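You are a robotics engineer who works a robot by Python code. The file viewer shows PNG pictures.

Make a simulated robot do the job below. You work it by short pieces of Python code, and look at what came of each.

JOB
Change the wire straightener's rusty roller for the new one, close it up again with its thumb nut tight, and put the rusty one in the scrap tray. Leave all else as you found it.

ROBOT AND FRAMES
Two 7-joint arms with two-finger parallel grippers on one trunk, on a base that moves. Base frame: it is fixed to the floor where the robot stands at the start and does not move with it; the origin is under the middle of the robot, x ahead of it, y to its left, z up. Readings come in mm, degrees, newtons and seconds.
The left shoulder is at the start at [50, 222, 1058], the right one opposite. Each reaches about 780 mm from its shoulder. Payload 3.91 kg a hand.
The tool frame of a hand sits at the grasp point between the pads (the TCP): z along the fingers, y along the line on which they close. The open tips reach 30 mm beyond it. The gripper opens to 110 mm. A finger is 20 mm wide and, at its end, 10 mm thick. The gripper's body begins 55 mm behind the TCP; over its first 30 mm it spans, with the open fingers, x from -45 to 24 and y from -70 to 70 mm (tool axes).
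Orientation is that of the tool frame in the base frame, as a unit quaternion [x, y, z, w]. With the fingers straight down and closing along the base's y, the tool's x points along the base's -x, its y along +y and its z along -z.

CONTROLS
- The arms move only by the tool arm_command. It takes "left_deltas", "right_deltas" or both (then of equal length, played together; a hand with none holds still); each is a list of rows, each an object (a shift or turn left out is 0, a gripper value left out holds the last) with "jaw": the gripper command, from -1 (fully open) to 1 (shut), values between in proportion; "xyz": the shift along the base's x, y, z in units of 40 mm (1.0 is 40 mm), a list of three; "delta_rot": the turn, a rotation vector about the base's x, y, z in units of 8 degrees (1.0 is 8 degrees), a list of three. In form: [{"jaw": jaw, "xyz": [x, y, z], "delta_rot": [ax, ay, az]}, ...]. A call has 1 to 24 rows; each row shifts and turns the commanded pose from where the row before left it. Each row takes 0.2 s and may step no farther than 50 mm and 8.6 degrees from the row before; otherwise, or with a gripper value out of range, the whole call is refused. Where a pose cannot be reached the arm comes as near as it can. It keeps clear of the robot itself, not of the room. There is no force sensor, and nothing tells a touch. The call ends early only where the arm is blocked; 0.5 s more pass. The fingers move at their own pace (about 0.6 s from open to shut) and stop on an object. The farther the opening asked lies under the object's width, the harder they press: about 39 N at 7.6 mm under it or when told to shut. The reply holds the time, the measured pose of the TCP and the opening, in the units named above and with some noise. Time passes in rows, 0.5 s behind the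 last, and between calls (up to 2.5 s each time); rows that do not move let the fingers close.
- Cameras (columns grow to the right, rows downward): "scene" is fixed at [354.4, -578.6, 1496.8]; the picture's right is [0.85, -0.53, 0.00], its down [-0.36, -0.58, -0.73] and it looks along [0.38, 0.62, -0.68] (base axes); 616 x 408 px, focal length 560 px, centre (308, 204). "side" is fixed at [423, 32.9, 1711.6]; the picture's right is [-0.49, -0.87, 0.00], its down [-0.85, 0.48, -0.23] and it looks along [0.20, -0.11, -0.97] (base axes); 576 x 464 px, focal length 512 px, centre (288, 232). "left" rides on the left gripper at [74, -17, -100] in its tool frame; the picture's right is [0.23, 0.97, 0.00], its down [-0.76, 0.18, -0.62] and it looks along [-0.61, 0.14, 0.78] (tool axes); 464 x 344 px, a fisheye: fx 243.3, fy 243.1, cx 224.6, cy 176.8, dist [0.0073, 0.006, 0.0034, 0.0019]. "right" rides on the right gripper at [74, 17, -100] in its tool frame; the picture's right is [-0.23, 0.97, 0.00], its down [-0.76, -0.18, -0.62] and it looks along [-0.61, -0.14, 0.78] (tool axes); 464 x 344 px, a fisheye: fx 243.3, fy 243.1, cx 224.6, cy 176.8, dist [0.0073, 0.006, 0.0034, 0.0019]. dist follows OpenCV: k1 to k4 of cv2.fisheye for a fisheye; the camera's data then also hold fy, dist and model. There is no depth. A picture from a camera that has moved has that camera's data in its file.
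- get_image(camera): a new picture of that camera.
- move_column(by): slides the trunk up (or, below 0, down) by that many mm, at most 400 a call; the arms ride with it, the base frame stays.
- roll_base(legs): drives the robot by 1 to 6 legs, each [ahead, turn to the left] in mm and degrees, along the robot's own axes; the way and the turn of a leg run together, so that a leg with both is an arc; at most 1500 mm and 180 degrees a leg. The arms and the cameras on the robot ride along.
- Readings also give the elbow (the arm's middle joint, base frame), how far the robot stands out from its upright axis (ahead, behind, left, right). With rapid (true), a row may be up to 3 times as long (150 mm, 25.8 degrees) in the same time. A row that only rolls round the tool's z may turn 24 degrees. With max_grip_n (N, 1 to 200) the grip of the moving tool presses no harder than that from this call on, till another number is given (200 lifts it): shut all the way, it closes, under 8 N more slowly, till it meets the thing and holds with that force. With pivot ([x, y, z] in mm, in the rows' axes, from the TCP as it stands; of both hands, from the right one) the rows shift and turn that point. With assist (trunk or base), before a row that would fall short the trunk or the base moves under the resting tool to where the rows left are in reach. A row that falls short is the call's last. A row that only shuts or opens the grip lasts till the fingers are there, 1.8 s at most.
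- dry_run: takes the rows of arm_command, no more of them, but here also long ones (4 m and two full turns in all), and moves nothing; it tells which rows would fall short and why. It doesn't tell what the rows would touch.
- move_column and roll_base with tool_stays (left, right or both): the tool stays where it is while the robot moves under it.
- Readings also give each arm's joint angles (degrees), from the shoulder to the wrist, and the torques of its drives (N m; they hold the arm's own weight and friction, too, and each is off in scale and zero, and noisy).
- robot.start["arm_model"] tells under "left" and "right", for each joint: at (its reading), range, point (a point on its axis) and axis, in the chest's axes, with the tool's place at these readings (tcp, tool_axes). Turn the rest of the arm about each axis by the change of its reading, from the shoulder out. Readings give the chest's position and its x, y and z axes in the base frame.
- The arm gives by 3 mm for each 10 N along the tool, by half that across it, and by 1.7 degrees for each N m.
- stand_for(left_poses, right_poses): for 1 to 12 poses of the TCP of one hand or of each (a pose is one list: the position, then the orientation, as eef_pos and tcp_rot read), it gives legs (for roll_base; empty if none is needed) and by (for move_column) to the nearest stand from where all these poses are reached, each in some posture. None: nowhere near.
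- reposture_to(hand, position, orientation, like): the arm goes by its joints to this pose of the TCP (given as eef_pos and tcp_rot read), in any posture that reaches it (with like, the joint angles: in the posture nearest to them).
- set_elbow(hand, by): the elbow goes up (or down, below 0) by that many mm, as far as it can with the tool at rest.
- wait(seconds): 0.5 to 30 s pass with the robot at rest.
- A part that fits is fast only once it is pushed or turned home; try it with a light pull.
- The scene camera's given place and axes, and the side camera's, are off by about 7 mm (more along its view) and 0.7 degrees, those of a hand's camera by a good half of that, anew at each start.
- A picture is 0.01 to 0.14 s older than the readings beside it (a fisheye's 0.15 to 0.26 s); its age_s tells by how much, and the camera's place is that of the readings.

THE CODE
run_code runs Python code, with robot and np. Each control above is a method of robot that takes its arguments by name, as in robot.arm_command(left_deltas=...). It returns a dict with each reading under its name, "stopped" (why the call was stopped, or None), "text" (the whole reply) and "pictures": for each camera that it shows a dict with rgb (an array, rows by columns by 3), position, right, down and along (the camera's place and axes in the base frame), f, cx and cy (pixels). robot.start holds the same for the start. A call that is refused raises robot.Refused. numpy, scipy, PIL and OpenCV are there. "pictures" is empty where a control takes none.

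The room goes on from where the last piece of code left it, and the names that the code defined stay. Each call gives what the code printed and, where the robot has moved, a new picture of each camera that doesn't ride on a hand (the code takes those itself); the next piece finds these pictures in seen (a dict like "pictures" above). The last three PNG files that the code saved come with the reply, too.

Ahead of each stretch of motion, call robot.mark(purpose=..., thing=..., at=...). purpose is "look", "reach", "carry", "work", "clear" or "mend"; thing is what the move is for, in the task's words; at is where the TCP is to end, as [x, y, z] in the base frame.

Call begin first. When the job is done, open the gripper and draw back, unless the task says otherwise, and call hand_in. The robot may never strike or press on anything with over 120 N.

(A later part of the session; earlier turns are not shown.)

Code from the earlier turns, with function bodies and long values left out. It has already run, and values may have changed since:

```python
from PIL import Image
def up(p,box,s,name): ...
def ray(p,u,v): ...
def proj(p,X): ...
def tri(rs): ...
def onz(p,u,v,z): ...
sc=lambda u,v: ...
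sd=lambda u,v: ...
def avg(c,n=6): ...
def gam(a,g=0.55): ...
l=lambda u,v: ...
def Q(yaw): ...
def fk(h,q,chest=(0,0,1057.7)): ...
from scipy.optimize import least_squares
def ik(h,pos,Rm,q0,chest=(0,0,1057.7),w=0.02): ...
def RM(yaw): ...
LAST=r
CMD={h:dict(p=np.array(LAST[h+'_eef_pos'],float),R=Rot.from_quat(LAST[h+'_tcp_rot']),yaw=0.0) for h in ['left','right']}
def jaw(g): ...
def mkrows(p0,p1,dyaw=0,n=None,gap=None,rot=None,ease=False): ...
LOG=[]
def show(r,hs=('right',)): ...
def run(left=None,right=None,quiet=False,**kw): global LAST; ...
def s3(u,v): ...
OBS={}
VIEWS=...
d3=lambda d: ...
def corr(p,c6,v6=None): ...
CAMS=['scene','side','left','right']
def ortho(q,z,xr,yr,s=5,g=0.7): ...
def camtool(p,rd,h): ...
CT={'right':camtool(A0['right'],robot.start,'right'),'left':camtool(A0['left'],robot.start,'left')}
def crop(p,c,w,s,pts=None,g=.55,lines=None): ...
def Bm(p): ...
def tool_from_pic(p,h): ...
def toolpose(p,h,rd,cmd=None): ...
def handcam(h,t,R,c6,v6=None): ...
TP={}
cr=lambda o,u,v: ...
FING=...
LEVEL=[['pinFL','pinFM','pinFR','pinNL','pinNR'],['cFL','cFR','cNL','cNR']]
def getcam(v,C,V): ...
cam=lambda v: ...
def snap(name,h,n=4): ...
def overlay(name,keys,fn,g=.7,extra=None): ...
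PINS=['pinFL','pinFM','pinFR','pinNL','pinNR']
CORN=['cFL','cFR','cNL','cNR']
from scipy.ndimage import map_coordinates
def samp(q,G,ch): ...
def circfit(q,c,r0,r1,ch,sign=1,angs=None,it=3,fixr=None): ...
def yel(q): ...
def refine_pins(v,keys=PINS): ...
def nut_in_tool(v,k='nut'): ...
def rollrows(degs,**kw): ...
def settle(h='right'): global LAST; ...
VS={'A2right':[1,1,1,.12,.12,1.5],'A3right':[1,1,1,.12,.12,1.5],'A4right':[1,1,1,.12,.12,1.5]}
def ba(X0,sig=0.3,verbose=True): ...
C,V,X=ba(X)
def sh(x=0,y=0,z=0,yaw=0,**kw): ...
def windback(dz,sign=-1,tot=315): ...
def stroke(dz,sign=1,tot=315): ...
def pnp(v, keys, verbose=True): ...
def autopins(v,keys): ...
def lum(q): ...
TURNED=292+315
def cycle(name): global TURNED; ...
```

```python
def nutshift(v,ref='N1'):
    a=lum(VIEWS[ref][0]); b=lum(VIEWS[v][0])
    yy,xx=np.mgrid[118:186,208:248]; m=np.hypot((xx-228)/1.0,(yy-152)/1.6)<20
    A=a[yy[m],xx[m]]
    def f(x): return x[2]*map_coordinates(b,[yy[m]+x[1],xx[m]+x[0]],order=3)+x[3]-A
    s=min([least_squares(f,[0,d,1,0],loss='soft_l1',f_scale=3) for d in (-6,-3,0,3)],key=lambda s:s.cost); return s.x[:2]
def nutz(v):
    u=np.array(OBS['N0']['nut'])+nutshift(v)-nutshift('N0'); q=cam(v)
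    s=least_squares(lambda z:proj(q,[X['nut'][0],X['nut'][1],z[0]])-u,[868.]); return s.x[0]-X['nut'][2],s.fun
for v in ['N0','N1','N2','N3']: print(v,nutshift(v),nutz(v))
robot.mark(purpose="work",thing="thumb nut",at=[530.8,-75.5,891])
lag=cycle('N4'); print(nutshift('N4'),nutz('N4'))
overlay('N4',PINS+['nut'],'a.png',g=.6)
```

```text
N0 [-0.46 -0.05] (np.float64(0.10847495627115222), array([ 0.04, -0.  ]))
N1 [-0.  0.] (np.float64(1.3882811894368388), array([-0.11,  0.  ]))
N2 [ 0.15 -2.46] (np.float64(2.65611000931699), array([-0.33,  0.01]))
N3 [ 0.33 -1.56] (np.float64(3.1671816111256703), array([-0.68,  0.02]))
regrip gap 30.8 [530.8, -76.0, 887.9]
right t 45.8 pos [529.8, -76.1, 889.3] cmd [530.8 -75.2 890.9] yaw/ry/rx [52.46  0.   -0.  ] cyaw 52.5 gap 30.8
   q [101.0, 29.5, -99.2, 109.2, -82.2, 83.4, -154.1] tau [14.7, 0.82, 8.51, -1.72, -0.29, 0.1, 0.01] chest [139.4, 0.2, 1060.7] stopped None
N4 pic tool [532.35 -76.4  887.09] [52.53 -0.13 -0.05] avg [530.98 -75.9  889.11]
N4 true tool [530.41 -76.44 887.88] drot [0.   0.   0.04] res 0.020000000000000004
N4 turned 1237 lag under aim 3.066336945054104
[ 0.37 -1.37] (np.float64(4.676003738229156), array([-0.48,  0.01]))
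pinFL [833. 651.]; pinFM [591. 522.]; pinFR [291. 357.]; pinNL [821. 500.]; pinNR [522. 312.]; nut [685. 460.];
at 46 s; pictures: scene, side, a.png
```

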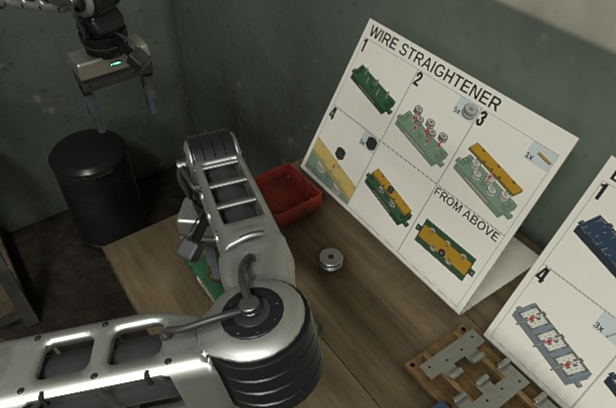

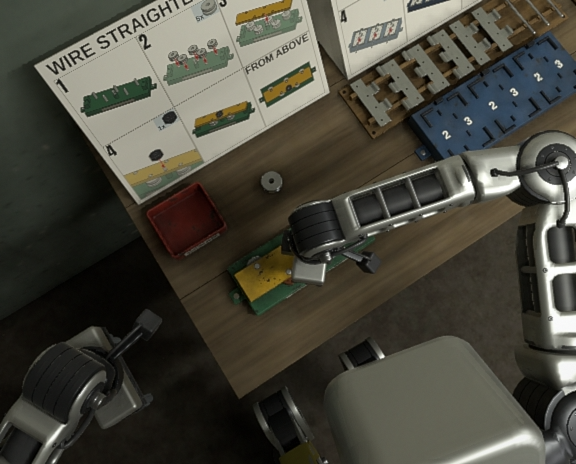

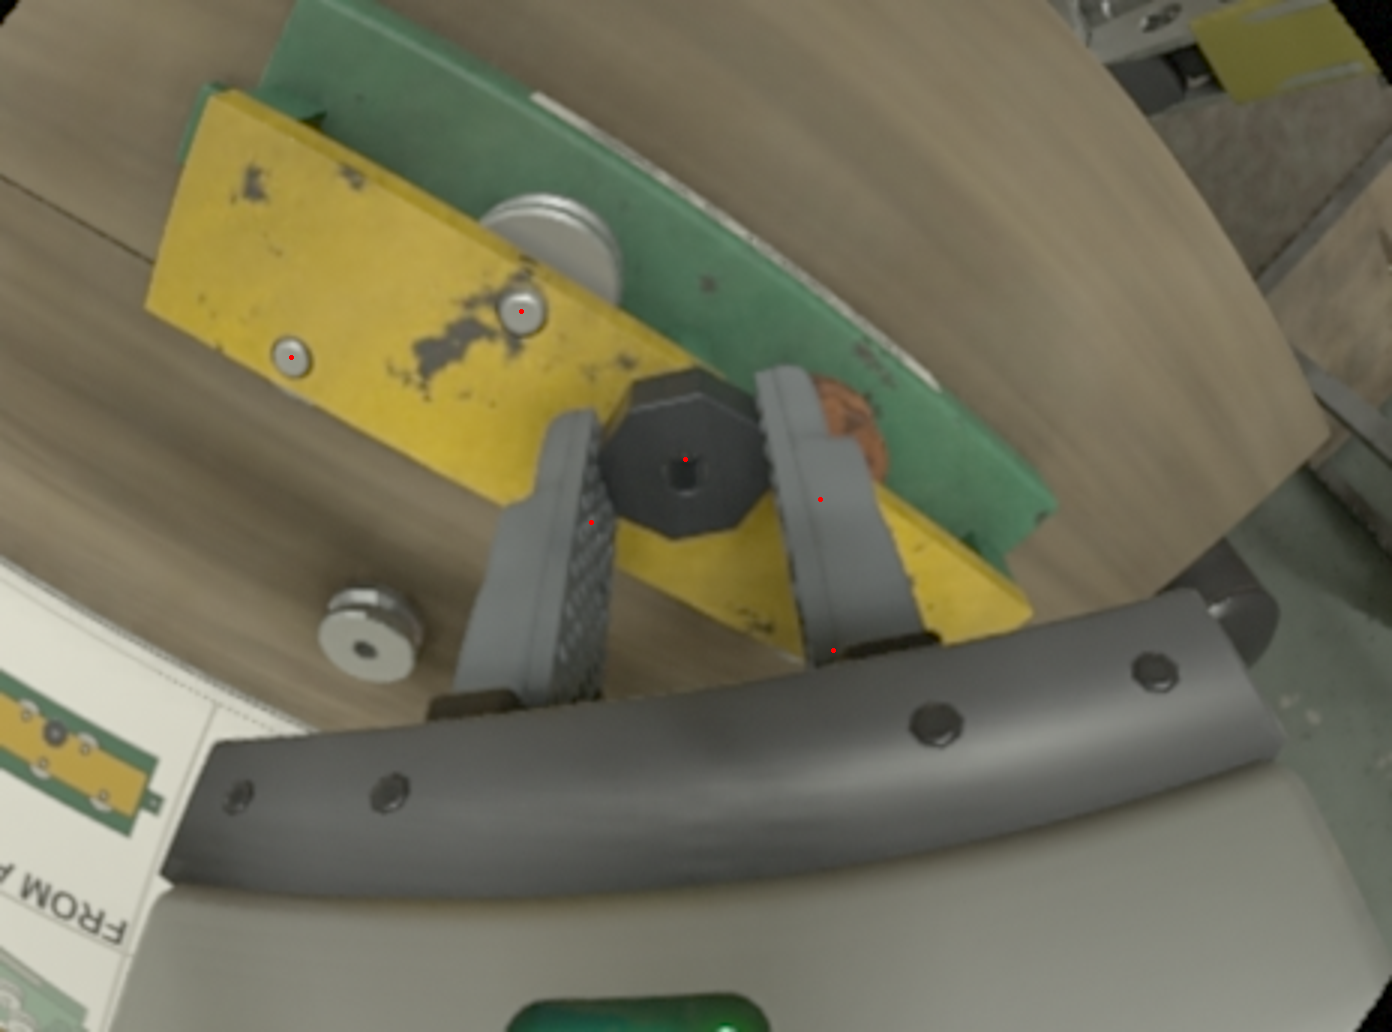

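```python
k=4
for i in range(3):
    k+=1
    robot.mark(purpose="work",thing="thumb nut",at=[530.8,-75.2,round(882.6+1.5*TURNED/360+4.5,1)])
    lag=cycle(f'N{k}'); nz=nutz(f'N{k}')[0]; print('nut rise',nz,'by thread',1.3*TURNED/360,nutshift(f'N{k}'))
    if lag<2.0 or nz-1.3*TURNED/360>1.5 or LAST['stopped'] or LAST['right_finger_gap']>31.8 or nz-1.3*TURNED/360<-1.5: break
overlay(f'N{k}',PINS+['nut'],'a.png',g=.6)
```

```text
regrip gap 30.8 [530.6, -75.3, 887.1]
right t 54.4 pos [532.3, -74.7, 891.1] cmd [530.8 -75.2 892.3] yaw/ry/rx [52.98 -0.26 -0.  ] cyaw 52.5 gap 30.8
   q [101.1, 29.5, -97.9, 108.9, -81.8, 84.6, -154.5] tau [11.46, 0.56, 6.33, -1.07, 0.0, 0.03, 0.05] chest [139.3, 0.3, 1057.5] stopped None
N5 pic tool [532.44 -74.48 892.79] [52.79 -0.26  0.03] avg [531.85 -74.79 892.05]
N5 true tool [531.6  -74.85 891.41] drot [ 0.    0.   -0.12] res 0.04000000000000001
N5 turned 1552 lag under aim 0.8392192104995502
nut rise 10.14696508994814 by thread 5.604444444444445 [-0.13 -2.32]
pinFL [830. 637.]; pinFM [590. 506.]; pinFR [294. 342.]; pinNL [817. 484.]; pinNR [522. 296.]; nut [683. 441.];
at 54 s; pictures: scene, side, a.png
```

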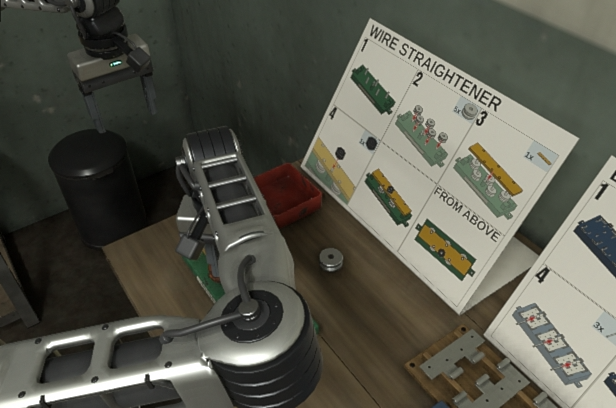

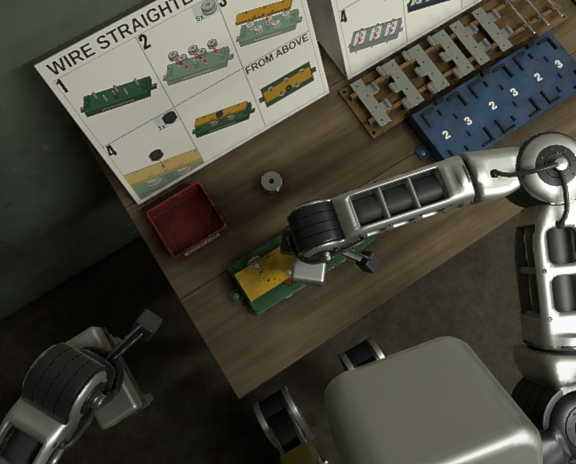

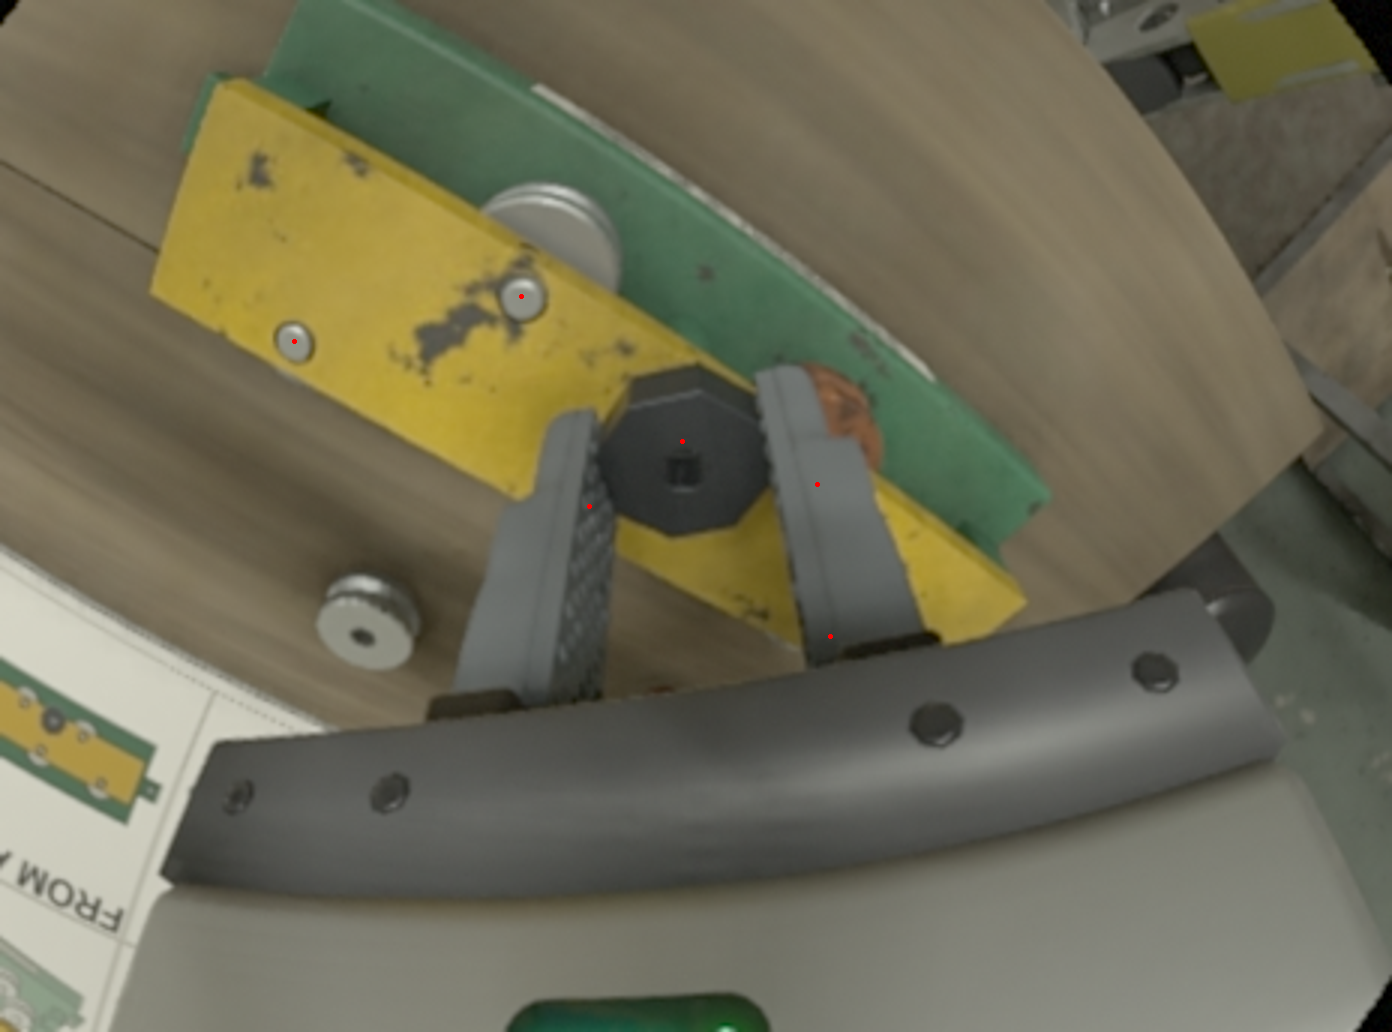

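```python
from scipy.ndimage import gaussian_filter
def planesweep(views,xr,yr,zs,s=1.0,hp=4):
    xs=np.arange(*xr,s); ys=np.arange(*yr,s); out=[]
    for z in zs:
        G=np.stack([*np.meshgrid(xs,ys,indexing='ij'),np.full((len(xs),len(ys)),z)],-1); I=[]
        for v in views:
            q=cam(v); a=samp(q,G,lum(q)); a=gaussian_filter(a,1)-gaussian_filter(a,hp); I.append((a-a.mean())/a.std())
        out.append(np.mean([(I[i]*I[j]).mean() for i in range(len(I)) for j in range(i)]))
    return zs[int(np.argmax(out))],np.round(max(out),2)
zs=np.arange(790,812,.5)
print(planesweep(['A3right','A1left','A1right'],(420,490),(-150,20),zs))
print(planesweep(['A2right','A4right','N0'],(625,665),(-100,-10),zs))
print(planesweep(['A3right','N4'],(440,490),(-110,-20),zs))
print(planesweep(['A3right','A1right','A0side','A0scene'],(565,605),(-290,-235),zs))
q=cam('A0side')
for nm,u in [('bluetab',(423,153)),('blue',(408,121)),('wood',(374,137)),('wood2',(340,92)),('cardR',(329,93)),('cardL',(139,204)),('edge',(344,330))]: print(nm,onz(q,*u,800))
Image.fromarray(ortho(q,800,(380,820),(-380,180),2.4)).save('a.png')
Image.fromarray(np.hstack([crop(VIEWS['N0'][0],(38,55),30,10),crop(VIEWS['N4'][0],(122,210),30,10)])).save('b.png')
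Image.fromarray(crop(VIEWS['N1'][0],(170,85),45,12)).save('c.png')
```

```text
(np.float64(798.5), np.float64(0.34))
(np.float64(797.5), np.float64(0.87))
(np.float64(798.0), np.float64(0.63))
(np.float64(799.0), np.float64(0.92))
bluetab [ 606.63 -372.03  800.  ]
blue [ 675.62 -381.92  800.  ]
wood [ 679.21 -307.88  800.  ]
wood2 [ 791.17 -298.71  800.  ]
cardR [ 799.69 -278.97  800.  ]
cardL [776.44 138.87 800.  ]
edge [396.49 -74.76 800.  ]
at 54 s; pictures: a.png, b.png, c.png
```

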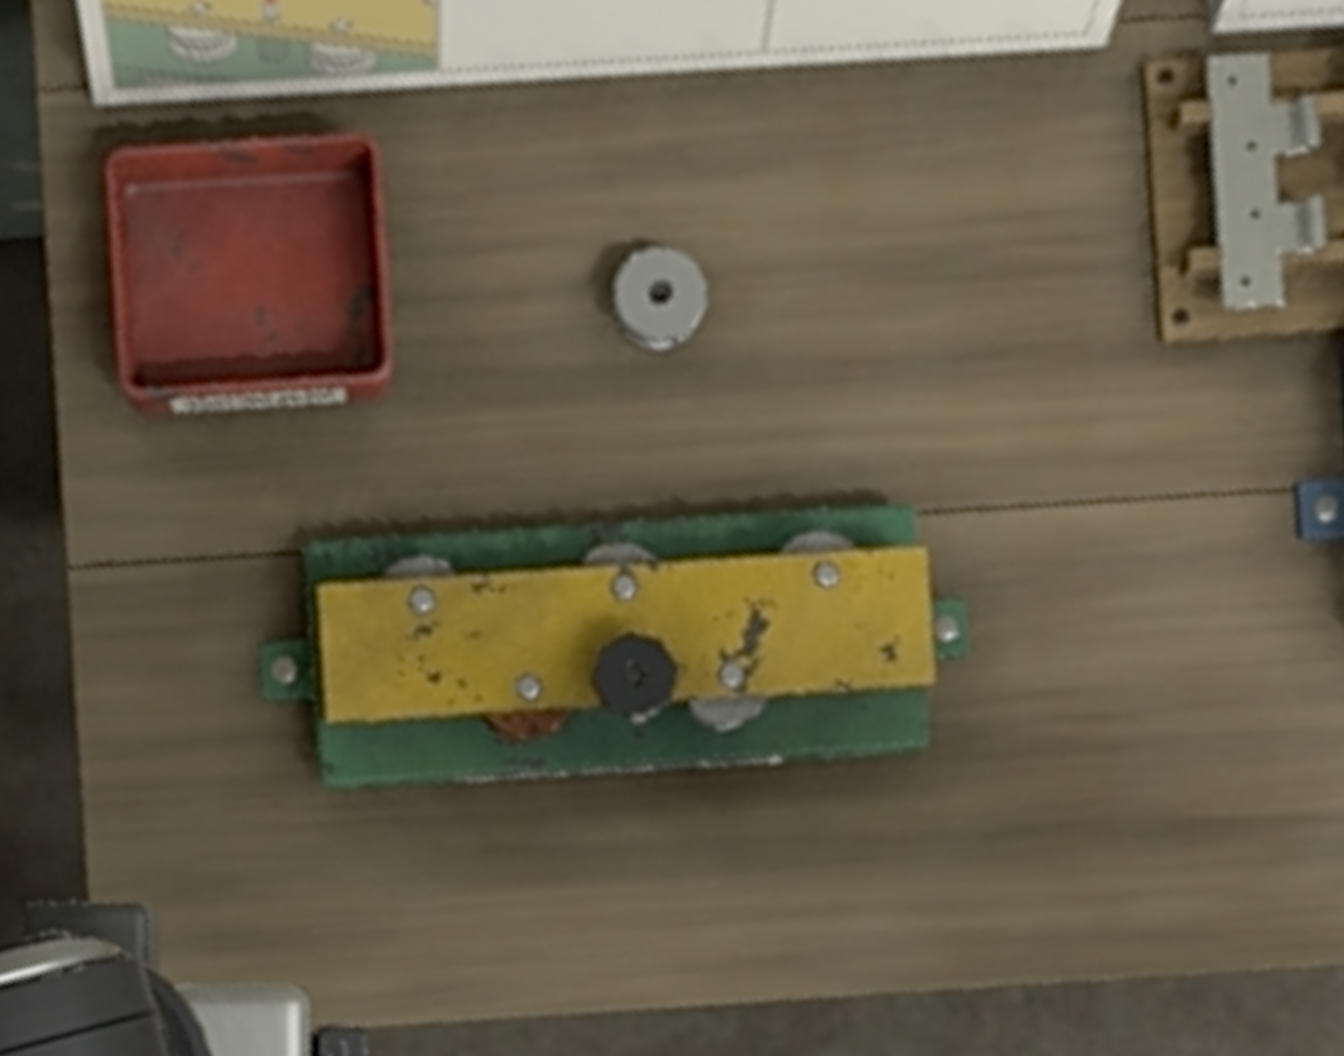

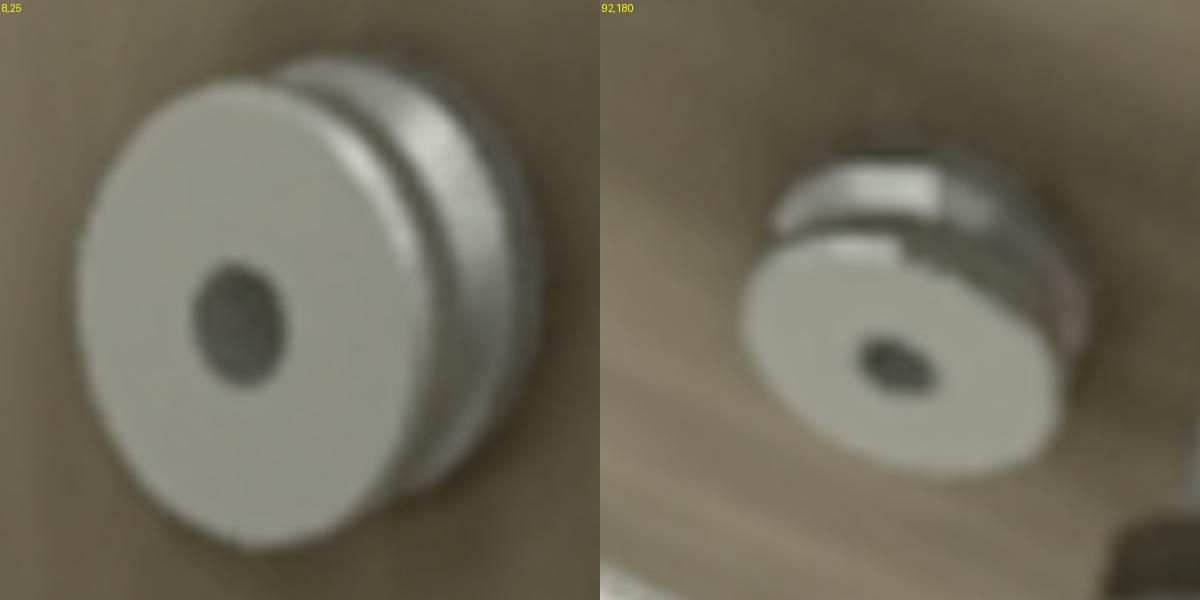

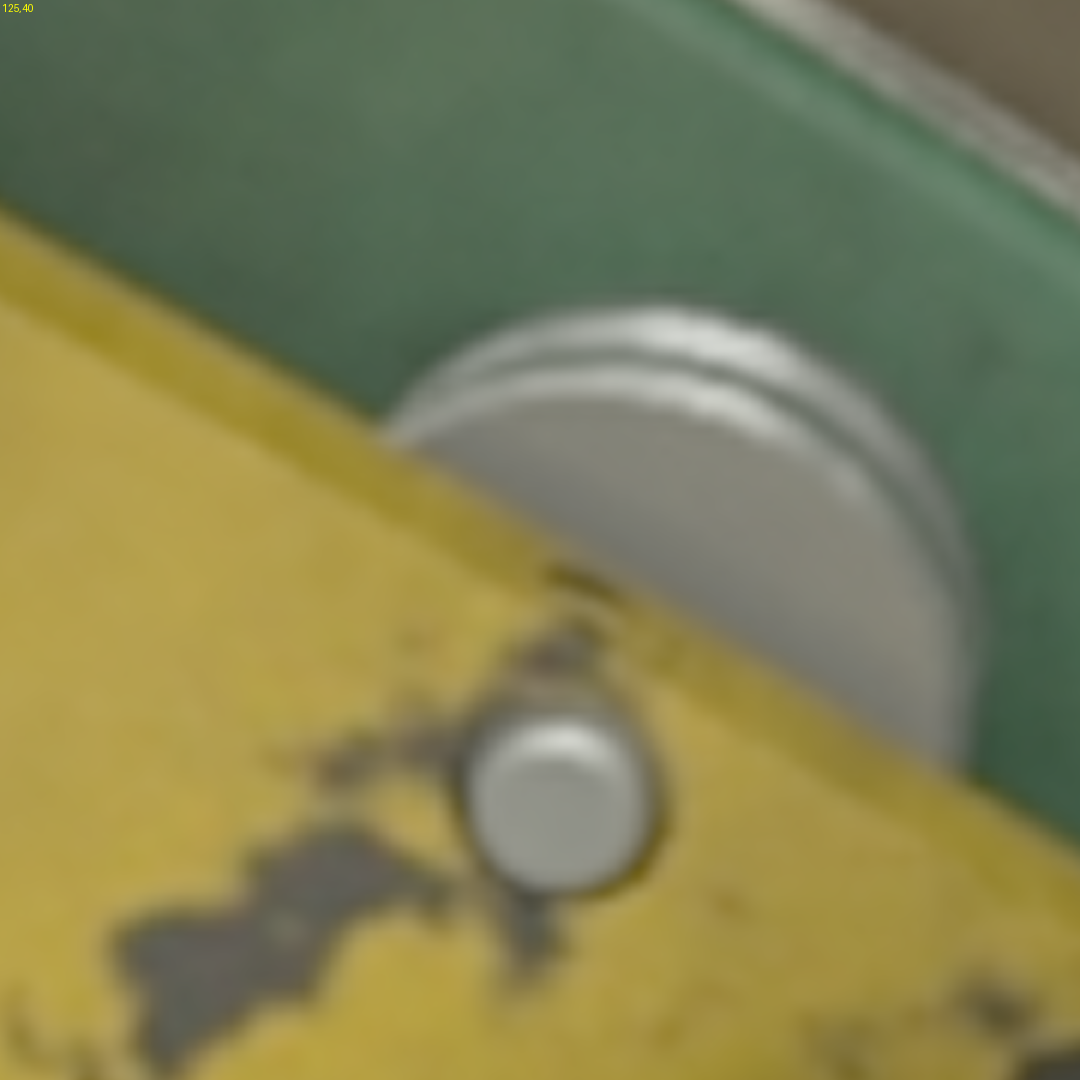

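```python
def path(h,wps,gaps=None):
    # wps: list of (pos, absolute yaw or None)
    p=CMD[h]['p'].copy(); y=CMD[h]['yaw']; rows=[]
    for i,w in enumerate(wps):
        q=np.array(w[:3],float); ny=w[3] if len(w)>3 else y
        r=sh(*(q-p),yaw=ny-y); assert np.linalg.norm(q-p)<49.9 and abs(ny-y)<8.6,(i,q-p,ny-y)
        if gaps is not None and gaps[i] is not None: r['jaw']=jaw(gaps[i])
        rows.append(r); p=q;y=ny
    return rows
def bez(pts,n,prof=None):
    pts=np.array(pts,float); t=np.linspace(0,1,400)[:,None,None]; B=np.repeat(pts[None],400,0)
    while B.shape[1]>1: B=B[:,:-1]*(1-t)+B[:,1:]*t
    B=B[:,0]; s=np.r_[0,np.cumsum(np.linalg.norm(np.diff(B[:,:3],axis=0),axis=1))]; s/=s[-1]
    u=np.linspace(0,1,n+1)[1:]; u=0.5*u+0.5*(3*u**2-2*u**3) if prof is None else prof(u)
    return np.array([np.interp(u,s,B[:,k]) for k in range(3)]).T
p0=CMD['right']['p'].copy(); NUTP=np.array([650,-220,832.5])
w=[p0+[0,0,6],p0+[0,0,16]]+list(bez([p0+[0,0,16],p0+[0,0,50],[650,-220,950],[650,-220,850]],10))+[[650,-220,839],[650,-220,834.5],NUTP]
rows=path('right',w); print(np.round(w,0).tolist()); print(robot.dry_run(right_deltas=rows)['text'])
robot.mark(purpose="carry",thing="thumb nut",at=NUTP.tolist())
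r=run(right=rows); settle()
p=snap('NP','right'); print(nutshift('NP'),nutshift('N5'))
overlay('NP',['new','cFR'],'a.png',g=.6)
```

```text
[[531.0, -75.0, 898.0], [531.0, -75.0, 908.0], [536.0, -82.0, 920.0], [549.0, -97.0, 927.0], [564.0, -116.0, 931.0], [582.0, -138.0, 931.0], [601.0, -160.0, 926.0], [618.0, -182.0, 918.0], [634.0, -200.0, 903.0], [644.0, -213.0, 884.0], [649.0, -219.0, 865.0], [650.0, -220.0, 850.0], [650.0, -220.0, 839.0], [650.0, -220.0, 834.0], [650.0, -220.0, 832.0]]
right hand would fall short: row 7, 8, 9, 10, 11 (row 7: joint 7 at its end (1 is at the shoulder); short by 9.0 mm and 0.0 degrees; another posture of the arm reaches the last pose; with assist the robot looks for a place from which the rows are in reach)
right t 56.6 pos [595.2, -154.4, 925.2] cmd [ 650.  -220.   832.5] yaw/ry/rx [52.57 -0.21  0.1 ] cyaw 52.5 gap 30.8
   q [87.8, 37.2, -75.3, 97.6, -90.1, 103.2, -172.4] tau [12.07, -0.24, 6.09, -0.06, -0.01, -0.03, 0.01] chest [139.4, -1.1, 1052.6] stopped None
right t 57.1 pos [595.1, -154.0, 924.8] cmd [ 650.  -220.   832.5] yaw/ry/rx [52.57 -0.21  0.1 ] cyaw 52.5 gap 30.8
   q [87.8, 37.2, -75.4, 97.7, -90.1, 103.1, -172.4] tau [12.68, 0.27, 6.14, -0.06, 0.01, 0.03, 0.01] chest [139.5, -1.0, 1052.6] stopped None
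NP pic tool [ 594.76 -154.68  924.67] [52.56 -0.27  0.11] avg [ 613.29 -176.23  893.99]
[ 0.05 -2.31] [-0.13 -2.32]
new [716. 640.]; cFR [714. 248.];
at 57 s; pictures: scene, side, a.png
```

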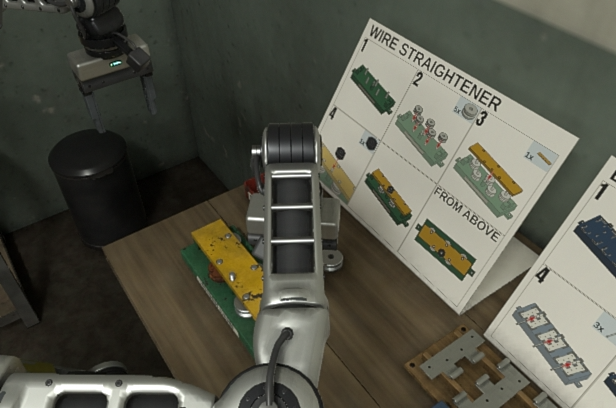

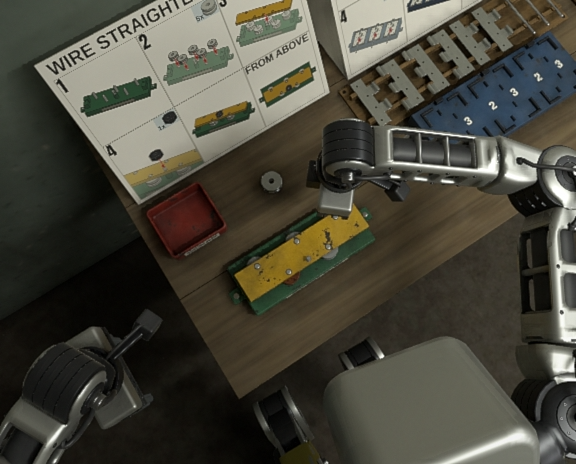

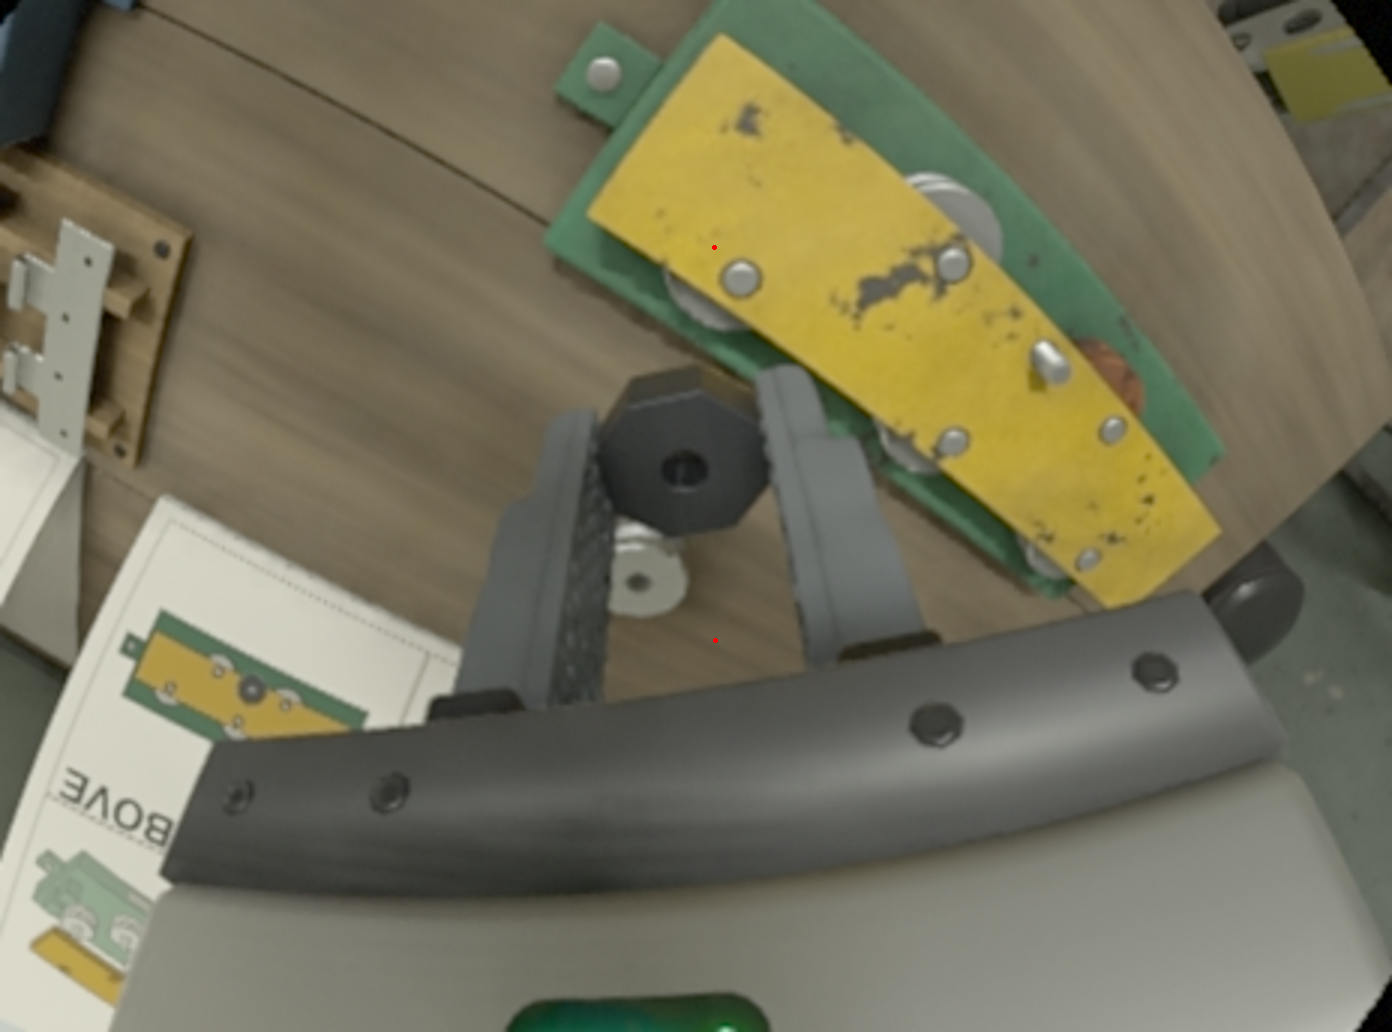

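```python
print(LOG[-1]['text'])
CMD['right']['p']=np.array([595.0,-154.3,924.9])
TP['NP']=toolpose(VIEWS['NP'][0],'right',LAST)
def withyaw(w,y0,y1,n=None):
    n=n or len(w); return [list(p)+[y0+(y1-y0)*min(1,(i+1)/n)] for i,p in enumerate(w)]
p0=CMD['right']['p'].copy()
w=list(bez([p0,[630,-196,925],[650,-220,900],[650,-220,850]],6))+[[650,-220,839],[650,-220,834.5],NUTP]
rows=path('right',withyaw(w,52.5,7.5,6)); print(robot.dry_run(right_deltas=rows)['text'])
OBS['NP']=d3({'pinFR':(741,278),'pinNR':(953,263),'pinFM':(953,441),'pinNL':(1113,429),'pinFL':(1088,559),'screwR':(603,74),'cFR':(587,213),'cNR':(722,34),'cNL':(1221,532),'new':(637,582)})
V.pop('NP',None); pnp('NP',OBS['NP']); refine_pins('NP')
Vold=dict(V)
C,V,X=ba(X); V={**Vold,**V}
Image.fromarray(crop(VIEWS['NP'][0],(350,120),25,16)).save('a.png')
```

```text
time: 56.6
left_eef_pos: [500.1, 237.8, 987.2]
left_tcp_rot: [0.727, -0.686, 0.001, 0.001]
left_finger_gap: 80.2
left_joint angles: [119.8, 60.3, -99.6, 118.2, -69.3, 97.6, -28.4]
left_joint torques: [7.78, -2.36, 4.32, -1.75, -0.08, -0.16, 0.09]
left_elbow: [333.8, 470.3, 1131.3]
right_eef_pos: [595.2, -154.4, 925.2]
right_tcp_rot: [-0.443, 0.897, 0.0, 0.002]
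right_finger_gap: 30.8
right_joint angles: [87.8, 37.2, -75.3, 97.6, -90.1, 103.2, -172.4]
right_joint torques: [12.07, -0.24, 6.09, -0.06, -0.01, -0.03, 0.01]
right_elbow: [436.9, -387.6, 1049.1]
right hand out of reach, approached as far as the arm can: row 7 (row 7: joint 7 at its end (1 is at the shoulder); short by 7.0 mm and 0.0 degrees)
right joints allow a turn about the tool's z of: [340.0, 0.0]
trunk travel left (down, up): [-300.0, 182.0]
robot x, y, heading: [140.4, -1.6, -0.2]
stands out: [515.0, 293.0, 535.0, 455.0]
chest position: [139.4, -1.1, 1052.6]
chest axes: [[1.0, -0.0016, 0.0], [0.0016, 1.0, 0.0001], [0.0, -0.0001, 1.0]]
every row is in reach
NP true tool [ 595.04 -154.07  924.85] drot [-0.02  0.08 -0.13] res 1.08
NP pinFL [-0.07  0.39] 5.12 0.2
NP pinFM [0.01 0.46] 5.26 0.08
NP pinFR [-0.05  0.24] 5.17 0.03
NP pinNL [-0.08  0.45] 5.08 0.17
NP pinNR [0.15 0.62] 5.21 0.12
scene [ 1.6  -1.15 -7.01 -0.51 -0.25 -0.12] [2.68 2.9  2.81 0.19 0.18 0.18]
side [ 5.62  2.05  3.38 -0.24  0.2  -0.16] [3.76 3.22 2.84 0.21 0.24 0.17]
left [-3.16  1.34  2.96 -0.1  -0.34 -0.02] [1.4  1.44 1.75 0.23 0.24 0.19]
right [-2.08 -2.28  1.85 -0.33  0.18  0.06] [0.32 0.29 0.65 0.1  0.11 0.1 ]
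g [0.7] [0.22]
cFL [567.94  46.66 848.4 ] [0.61 0.79 0.82]
cFR [ 583.18 -193.17  848.43] [0.49 0.48 0.82]
cNL [514.67  43.2  848.4 ] [0.58 0.74 0.82]
cNR [ 530.37 -196.27  848.37] [0.44 0.46 0.82]
new [694.37 -93.23 815.35] [0.71 0.55 0.98]
nut [530.68 -76.02 867.44] [0.33 0.38 0.74]
pinFL [562.36   5.93 848.79] [0.41 0.54 0.75]
pinFM [567.66 -73.92 848.78] [0.34 0.39 0.74]
pinFR [ 572.59 -153.75  848.86] [0.37 0.35 0.75]
pinNL [528.09 -36.31 848.82] [0.35 0.44 0.75]
pinNR [ 533.03 -116.25  848.79] [0.31 0.33 0.74]
screwR [ 557.98 -212.12  806.85] [0.51 0.48 1.25]
A0scene None  rms 0.35 max cNL 0.91
A0side None  rms 0.21 max screwR 0.55
A1left [ 0.13 -0.14  0.01 -0.03 -0.02 -0.07] [ 529.84   99.53 1067.88] rms 0.27 max cFL 0.79
A1right [ 0.34  0.21  0.44  0.02 -0.04  0.08] [ 472.86 -227.73 1068.72] rms 0.3 max cNR 1.02
A2right [ 0.41  0.41  0.06  0.   -0.02  0.04] [539.53 -69.91 990.52] rms 0.15 max nut 0.39
A3right [ 0.12 -0.44  0.25  0.02 -0.01  1.28] [537.8  -71.14 950.29] rms 0.25 max cNL 0.54
A4right [-0.26  0.47  0.66  0.01 -0.02  1.06] [529.66 -76.48 916.42] rms 0.33 max cNL 1.13
N0 [-0.13 -0.2  -0.45  0.    0.   -0.13] [530.58 -75.76 880.84] rms 0.07 max new 0.11
N1 [-0.35 -0.08 -0.26  0.07  0.04 -0.04] [530.83 -75.9  882.26] rms 0.22 max cFR 0.5
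NP [-0.03  0.15 -0.22  0.02  0.   -0.07] [ 594.89 -154.19  924.52] rms 0.17 max cNL 0.54
at 57 s; pictures: scene, side, a.png
```

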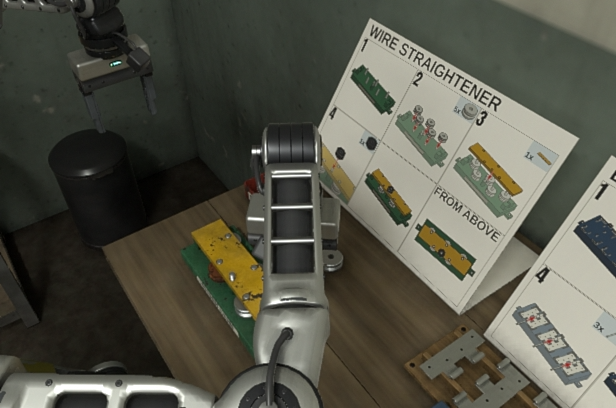

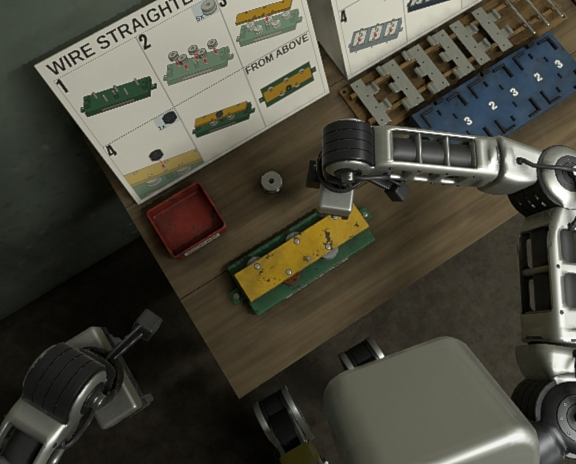

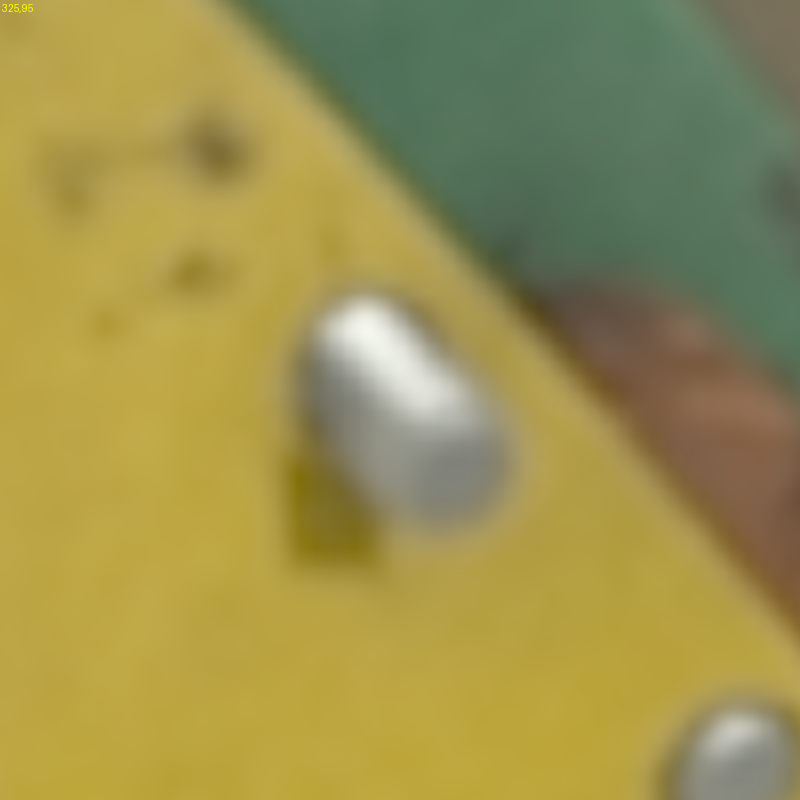

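```python
q=cam('NP'); u=(325+452/16-.5,95+468/16-.5)
s=least_squares(lambda z:proj(q,[X['nut'][0],X['nut'][1],z[0]])-u,[860.]); print('stud top',s.x,s.fun)
robot.mark(purpose="carry",thing="thumb nut",at=NUTP.tolist())
r=run(right=rows); settle()
p=snap('NP2','right'); print(nutshift('NP2'),nutshift('N5'))
overlay('NP2',['new','cFR'],'a.png',g=.6)
```

```text
stud top [859.4] [-0.08  0.07]
right t 59.3 pos [651.2, -220.4, 836.2] cmd [ 650.  -220.   832.5] yaw/ry/rx [ 7.45 -0.11  0.01] cyaw 7.5 gap 30.8
   q [80.9, 40.4, -82.2, 83.5, -97.2, 91.0, -145.0] tau [12.68, 1.08, 6.28, 0.73, -0.05, -0.04, 0.04] chest [139.3, 0.2, 1058.7] stopped None
right t 59.8 pos [651.1, -220.3, 836.0] cmd [ 650.  -220.   832.5] yaw/ry/rx [ 7.45 -0.11  0.01] cyaw 7.5 gap 30.8
   q [80.9, 40.4, -82.2, 83.5, -97.2, 91.0, -144.9] tau [12.77, 1.02, 6.22, 0.43, -0.03, -0.02, -0.04] chest [139.3, 0.2, 1058.7] stopped None
NP2 pic tool [ 652.62 -221.17  834.62] [ 7.36 -0.09 -0.05] avg [ 651.24 -220.49  834.37]
[-0.38 -2.34] [-0.13 -2.32]
new [1187.  570.]; cFR [879.  99.];
at 60 s; pictures: scene, side, a.png
```

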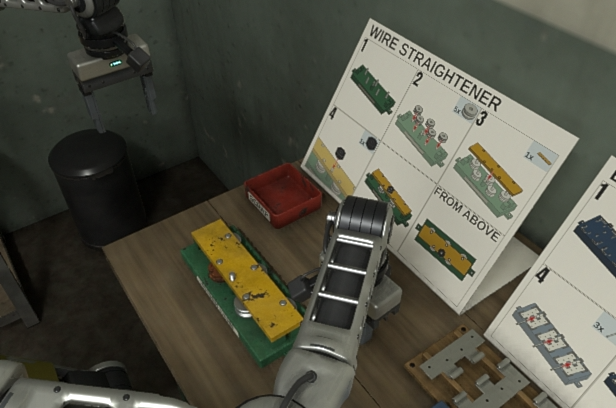

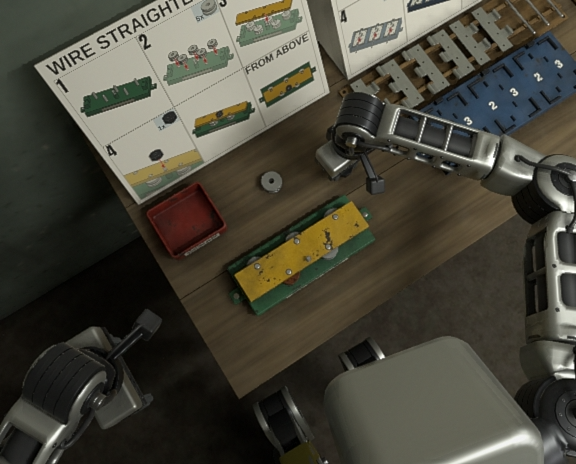

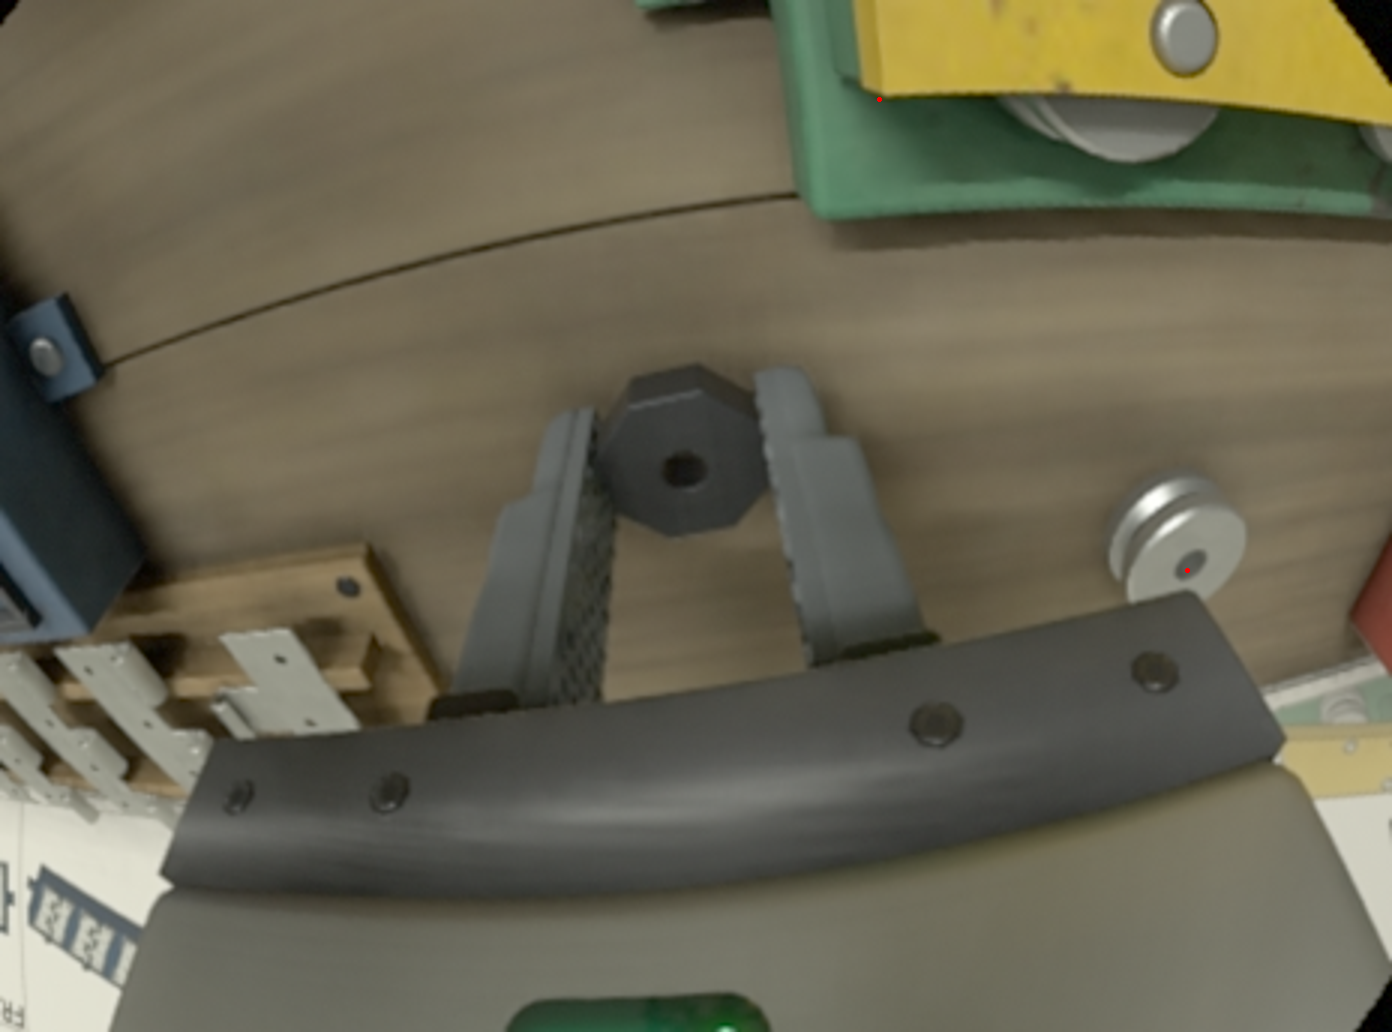

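```python
TP['NP2']=toolpose(VIEWS['NP2'][0],'right',LAST)
o=d3({'pinFR':(1185,37),'cFR':(882,95),'new':(1190,564)})
t=pnp('NP2',o)
c,rad,e=circfit(cam('NP2'),X['pinFR'],3.5,6.5,yel(cam('NP2')),1); o['pinFR']=tuple(proj(cam('NP2'),c)); t=pnp('NP2',o); print(rad,e)
print('fk',fk('right',LAST['right_joint angles'],(139.5,0,1058.7))[0])
print(planesweep(['NP2','NP'],(600,622),(-300,-215),zs),planesweep(['NP2','A0side'],(590,640),(-330,-270),zs))
# nut top in the tool frame
qt=corr(CT['right'],C['right']); u=np.array(OBS['N0']['nut'])+nutshift('NP2')-nutshift('N0')
for z in [13,14,15,16]: print(z,onz(qt,*u,z))
print(nut_in_tool('N0'),nut_in_tool('N5'))
```

```text
NP2 true tool [ 651.53 -221.4   835.77] drot [-0.04 -0.06 -0.21] res 0.42000000000000004
NP2 true tool [ 651.56 -221.4   835.71] drot [-0.02 -0.04 -0.25] res 0.16000000000000003
5.376303714731163 0.02599671632263645
fk [ 652.36 -220.    836.4 ]
(np.float64(806.0), np.float64(0.99)) (np.float64(792.0), np.float64(0.96))
13 [ 1.99  0.44 13.  ]
14 [ 1.32  0.31 14.  ]
15 [ 0.66  0.17 15.  ]
16 [-0.    0.04 16.  ]
(array([530.58, -75.76, 880.84]), array([120.32,   0.02,   0.13]), array([ 0.3 ,  0.05, 13.4 ])) (array([531.6 , -74.85, 891.41]), array([52.59, -0.17,  0.02]), array([ 1.54,  0.07, 23.97]))
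at 60 s; pictures: none, as the robot has not moved
```

```python
CMD['right']['p']=np.array([651.5,-221.0,836.3])
ux=X['pinFL']-X['pinFR']; ux[2]=0; ux/=np.linalg.norm(ux); vx=np.array([ux[1],-ux[0],0]); print('long axis',ux,'angle',np.degrees(np.arctan2(ux[1],ux[0]))-90,vx)
CC=np.mean([X[k] for k in CORN],0); print('centre',CC,[((X[k]-CC)@ux,(X[k]-CC)@vx) for k in CORN+PINS+['nut']])
def circ(c,r,z,a0=0,a1=360): a=np.radians(np.linspace(a0,a1,90)); return np.stack([c[0]+r*np.cos(a),c[1]+r*np.sin(a),np.full(90,z)],-1)
def seg(a,b,dz=0): return np.linspace(a,b,60)+[0,0,dz]
q=cam('N1'); q2=cam('NP2'); q3=cam('N0')
c,rad,e=circfit(q3,X['new'],16,21,lum(q3),-1,angs=np.arange(-60,120,5)); print('new outer',c,rad,e)
print('new hole',circfit(q3,X['new'],3,7,lum(q3),1))
L=[proj(q,circ(X['pinNR'],19,836,100,270)),proj(q,circ(X['pinNR'],19,818,120,250)),proj(q,seg(X['cNR'],X['cNL'])),proj(q,seg(X['cNR'],X['cNL'],-8))]
Image.fromarray(crop(q,(170,85),45,12,lines=L)).save('a.png')
L=[proj(q2,circ(X['pinFR'],19,836,-90,90)),proj(q2,circ(X['pinFR'],19,818,-120,0)),proj(q2,seg(X['cFR'],X['cNR'])),proj(q2,seg(X['cFR'],X['cNR'],-8)),proj(q2,seg(X['cFR'],X['cFL']))]
Image.fromarray(crop(q2,(340,40),80,8,lines=L)[280:1000]).save('b.png')
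```

```text
long axis [-0.06  1.    0.  ] angle 3.6642568464783807 [1.   0.06 0.  ]
centre [549.04 -74.9  848.4 ] [(np.float64(120.10303750123416), np.float64(26.626462861524132)), (np.float64(-120.21135990324787), np.float64(26.510668068879692)), (np.float64(120.04618440842171), np.float64(-26.749053868972535)), (np.float64(-119.93786200640801), np.float64(-26.388077061431403)), (np.float64(79.80846778767089), np.float64(18.461889727097397)), (np.float64(-0.21421869544506839), np.float64(18.64446265739651)), (np.float64(-80.20198125942514), np.float64(18.461889727097397)), (np.float64(39.8426575747905), np.float64(-18.439121781699427)), (np.float64(-40.24800760021203), np.float64(-18.622806137231983)), (np.float64(0.05156078612235899), np.float64(-18.394080181867942))]
new outer [693.98 -92.88 815.35] 18.223662707816036 0.0661465841966482
new hole (array([693.97, -92.96, 815.35]), np.float64(5.1764678981425964), np.float64(0.04999990757864259))
at 60 s; pictures: a.png, b.png
```

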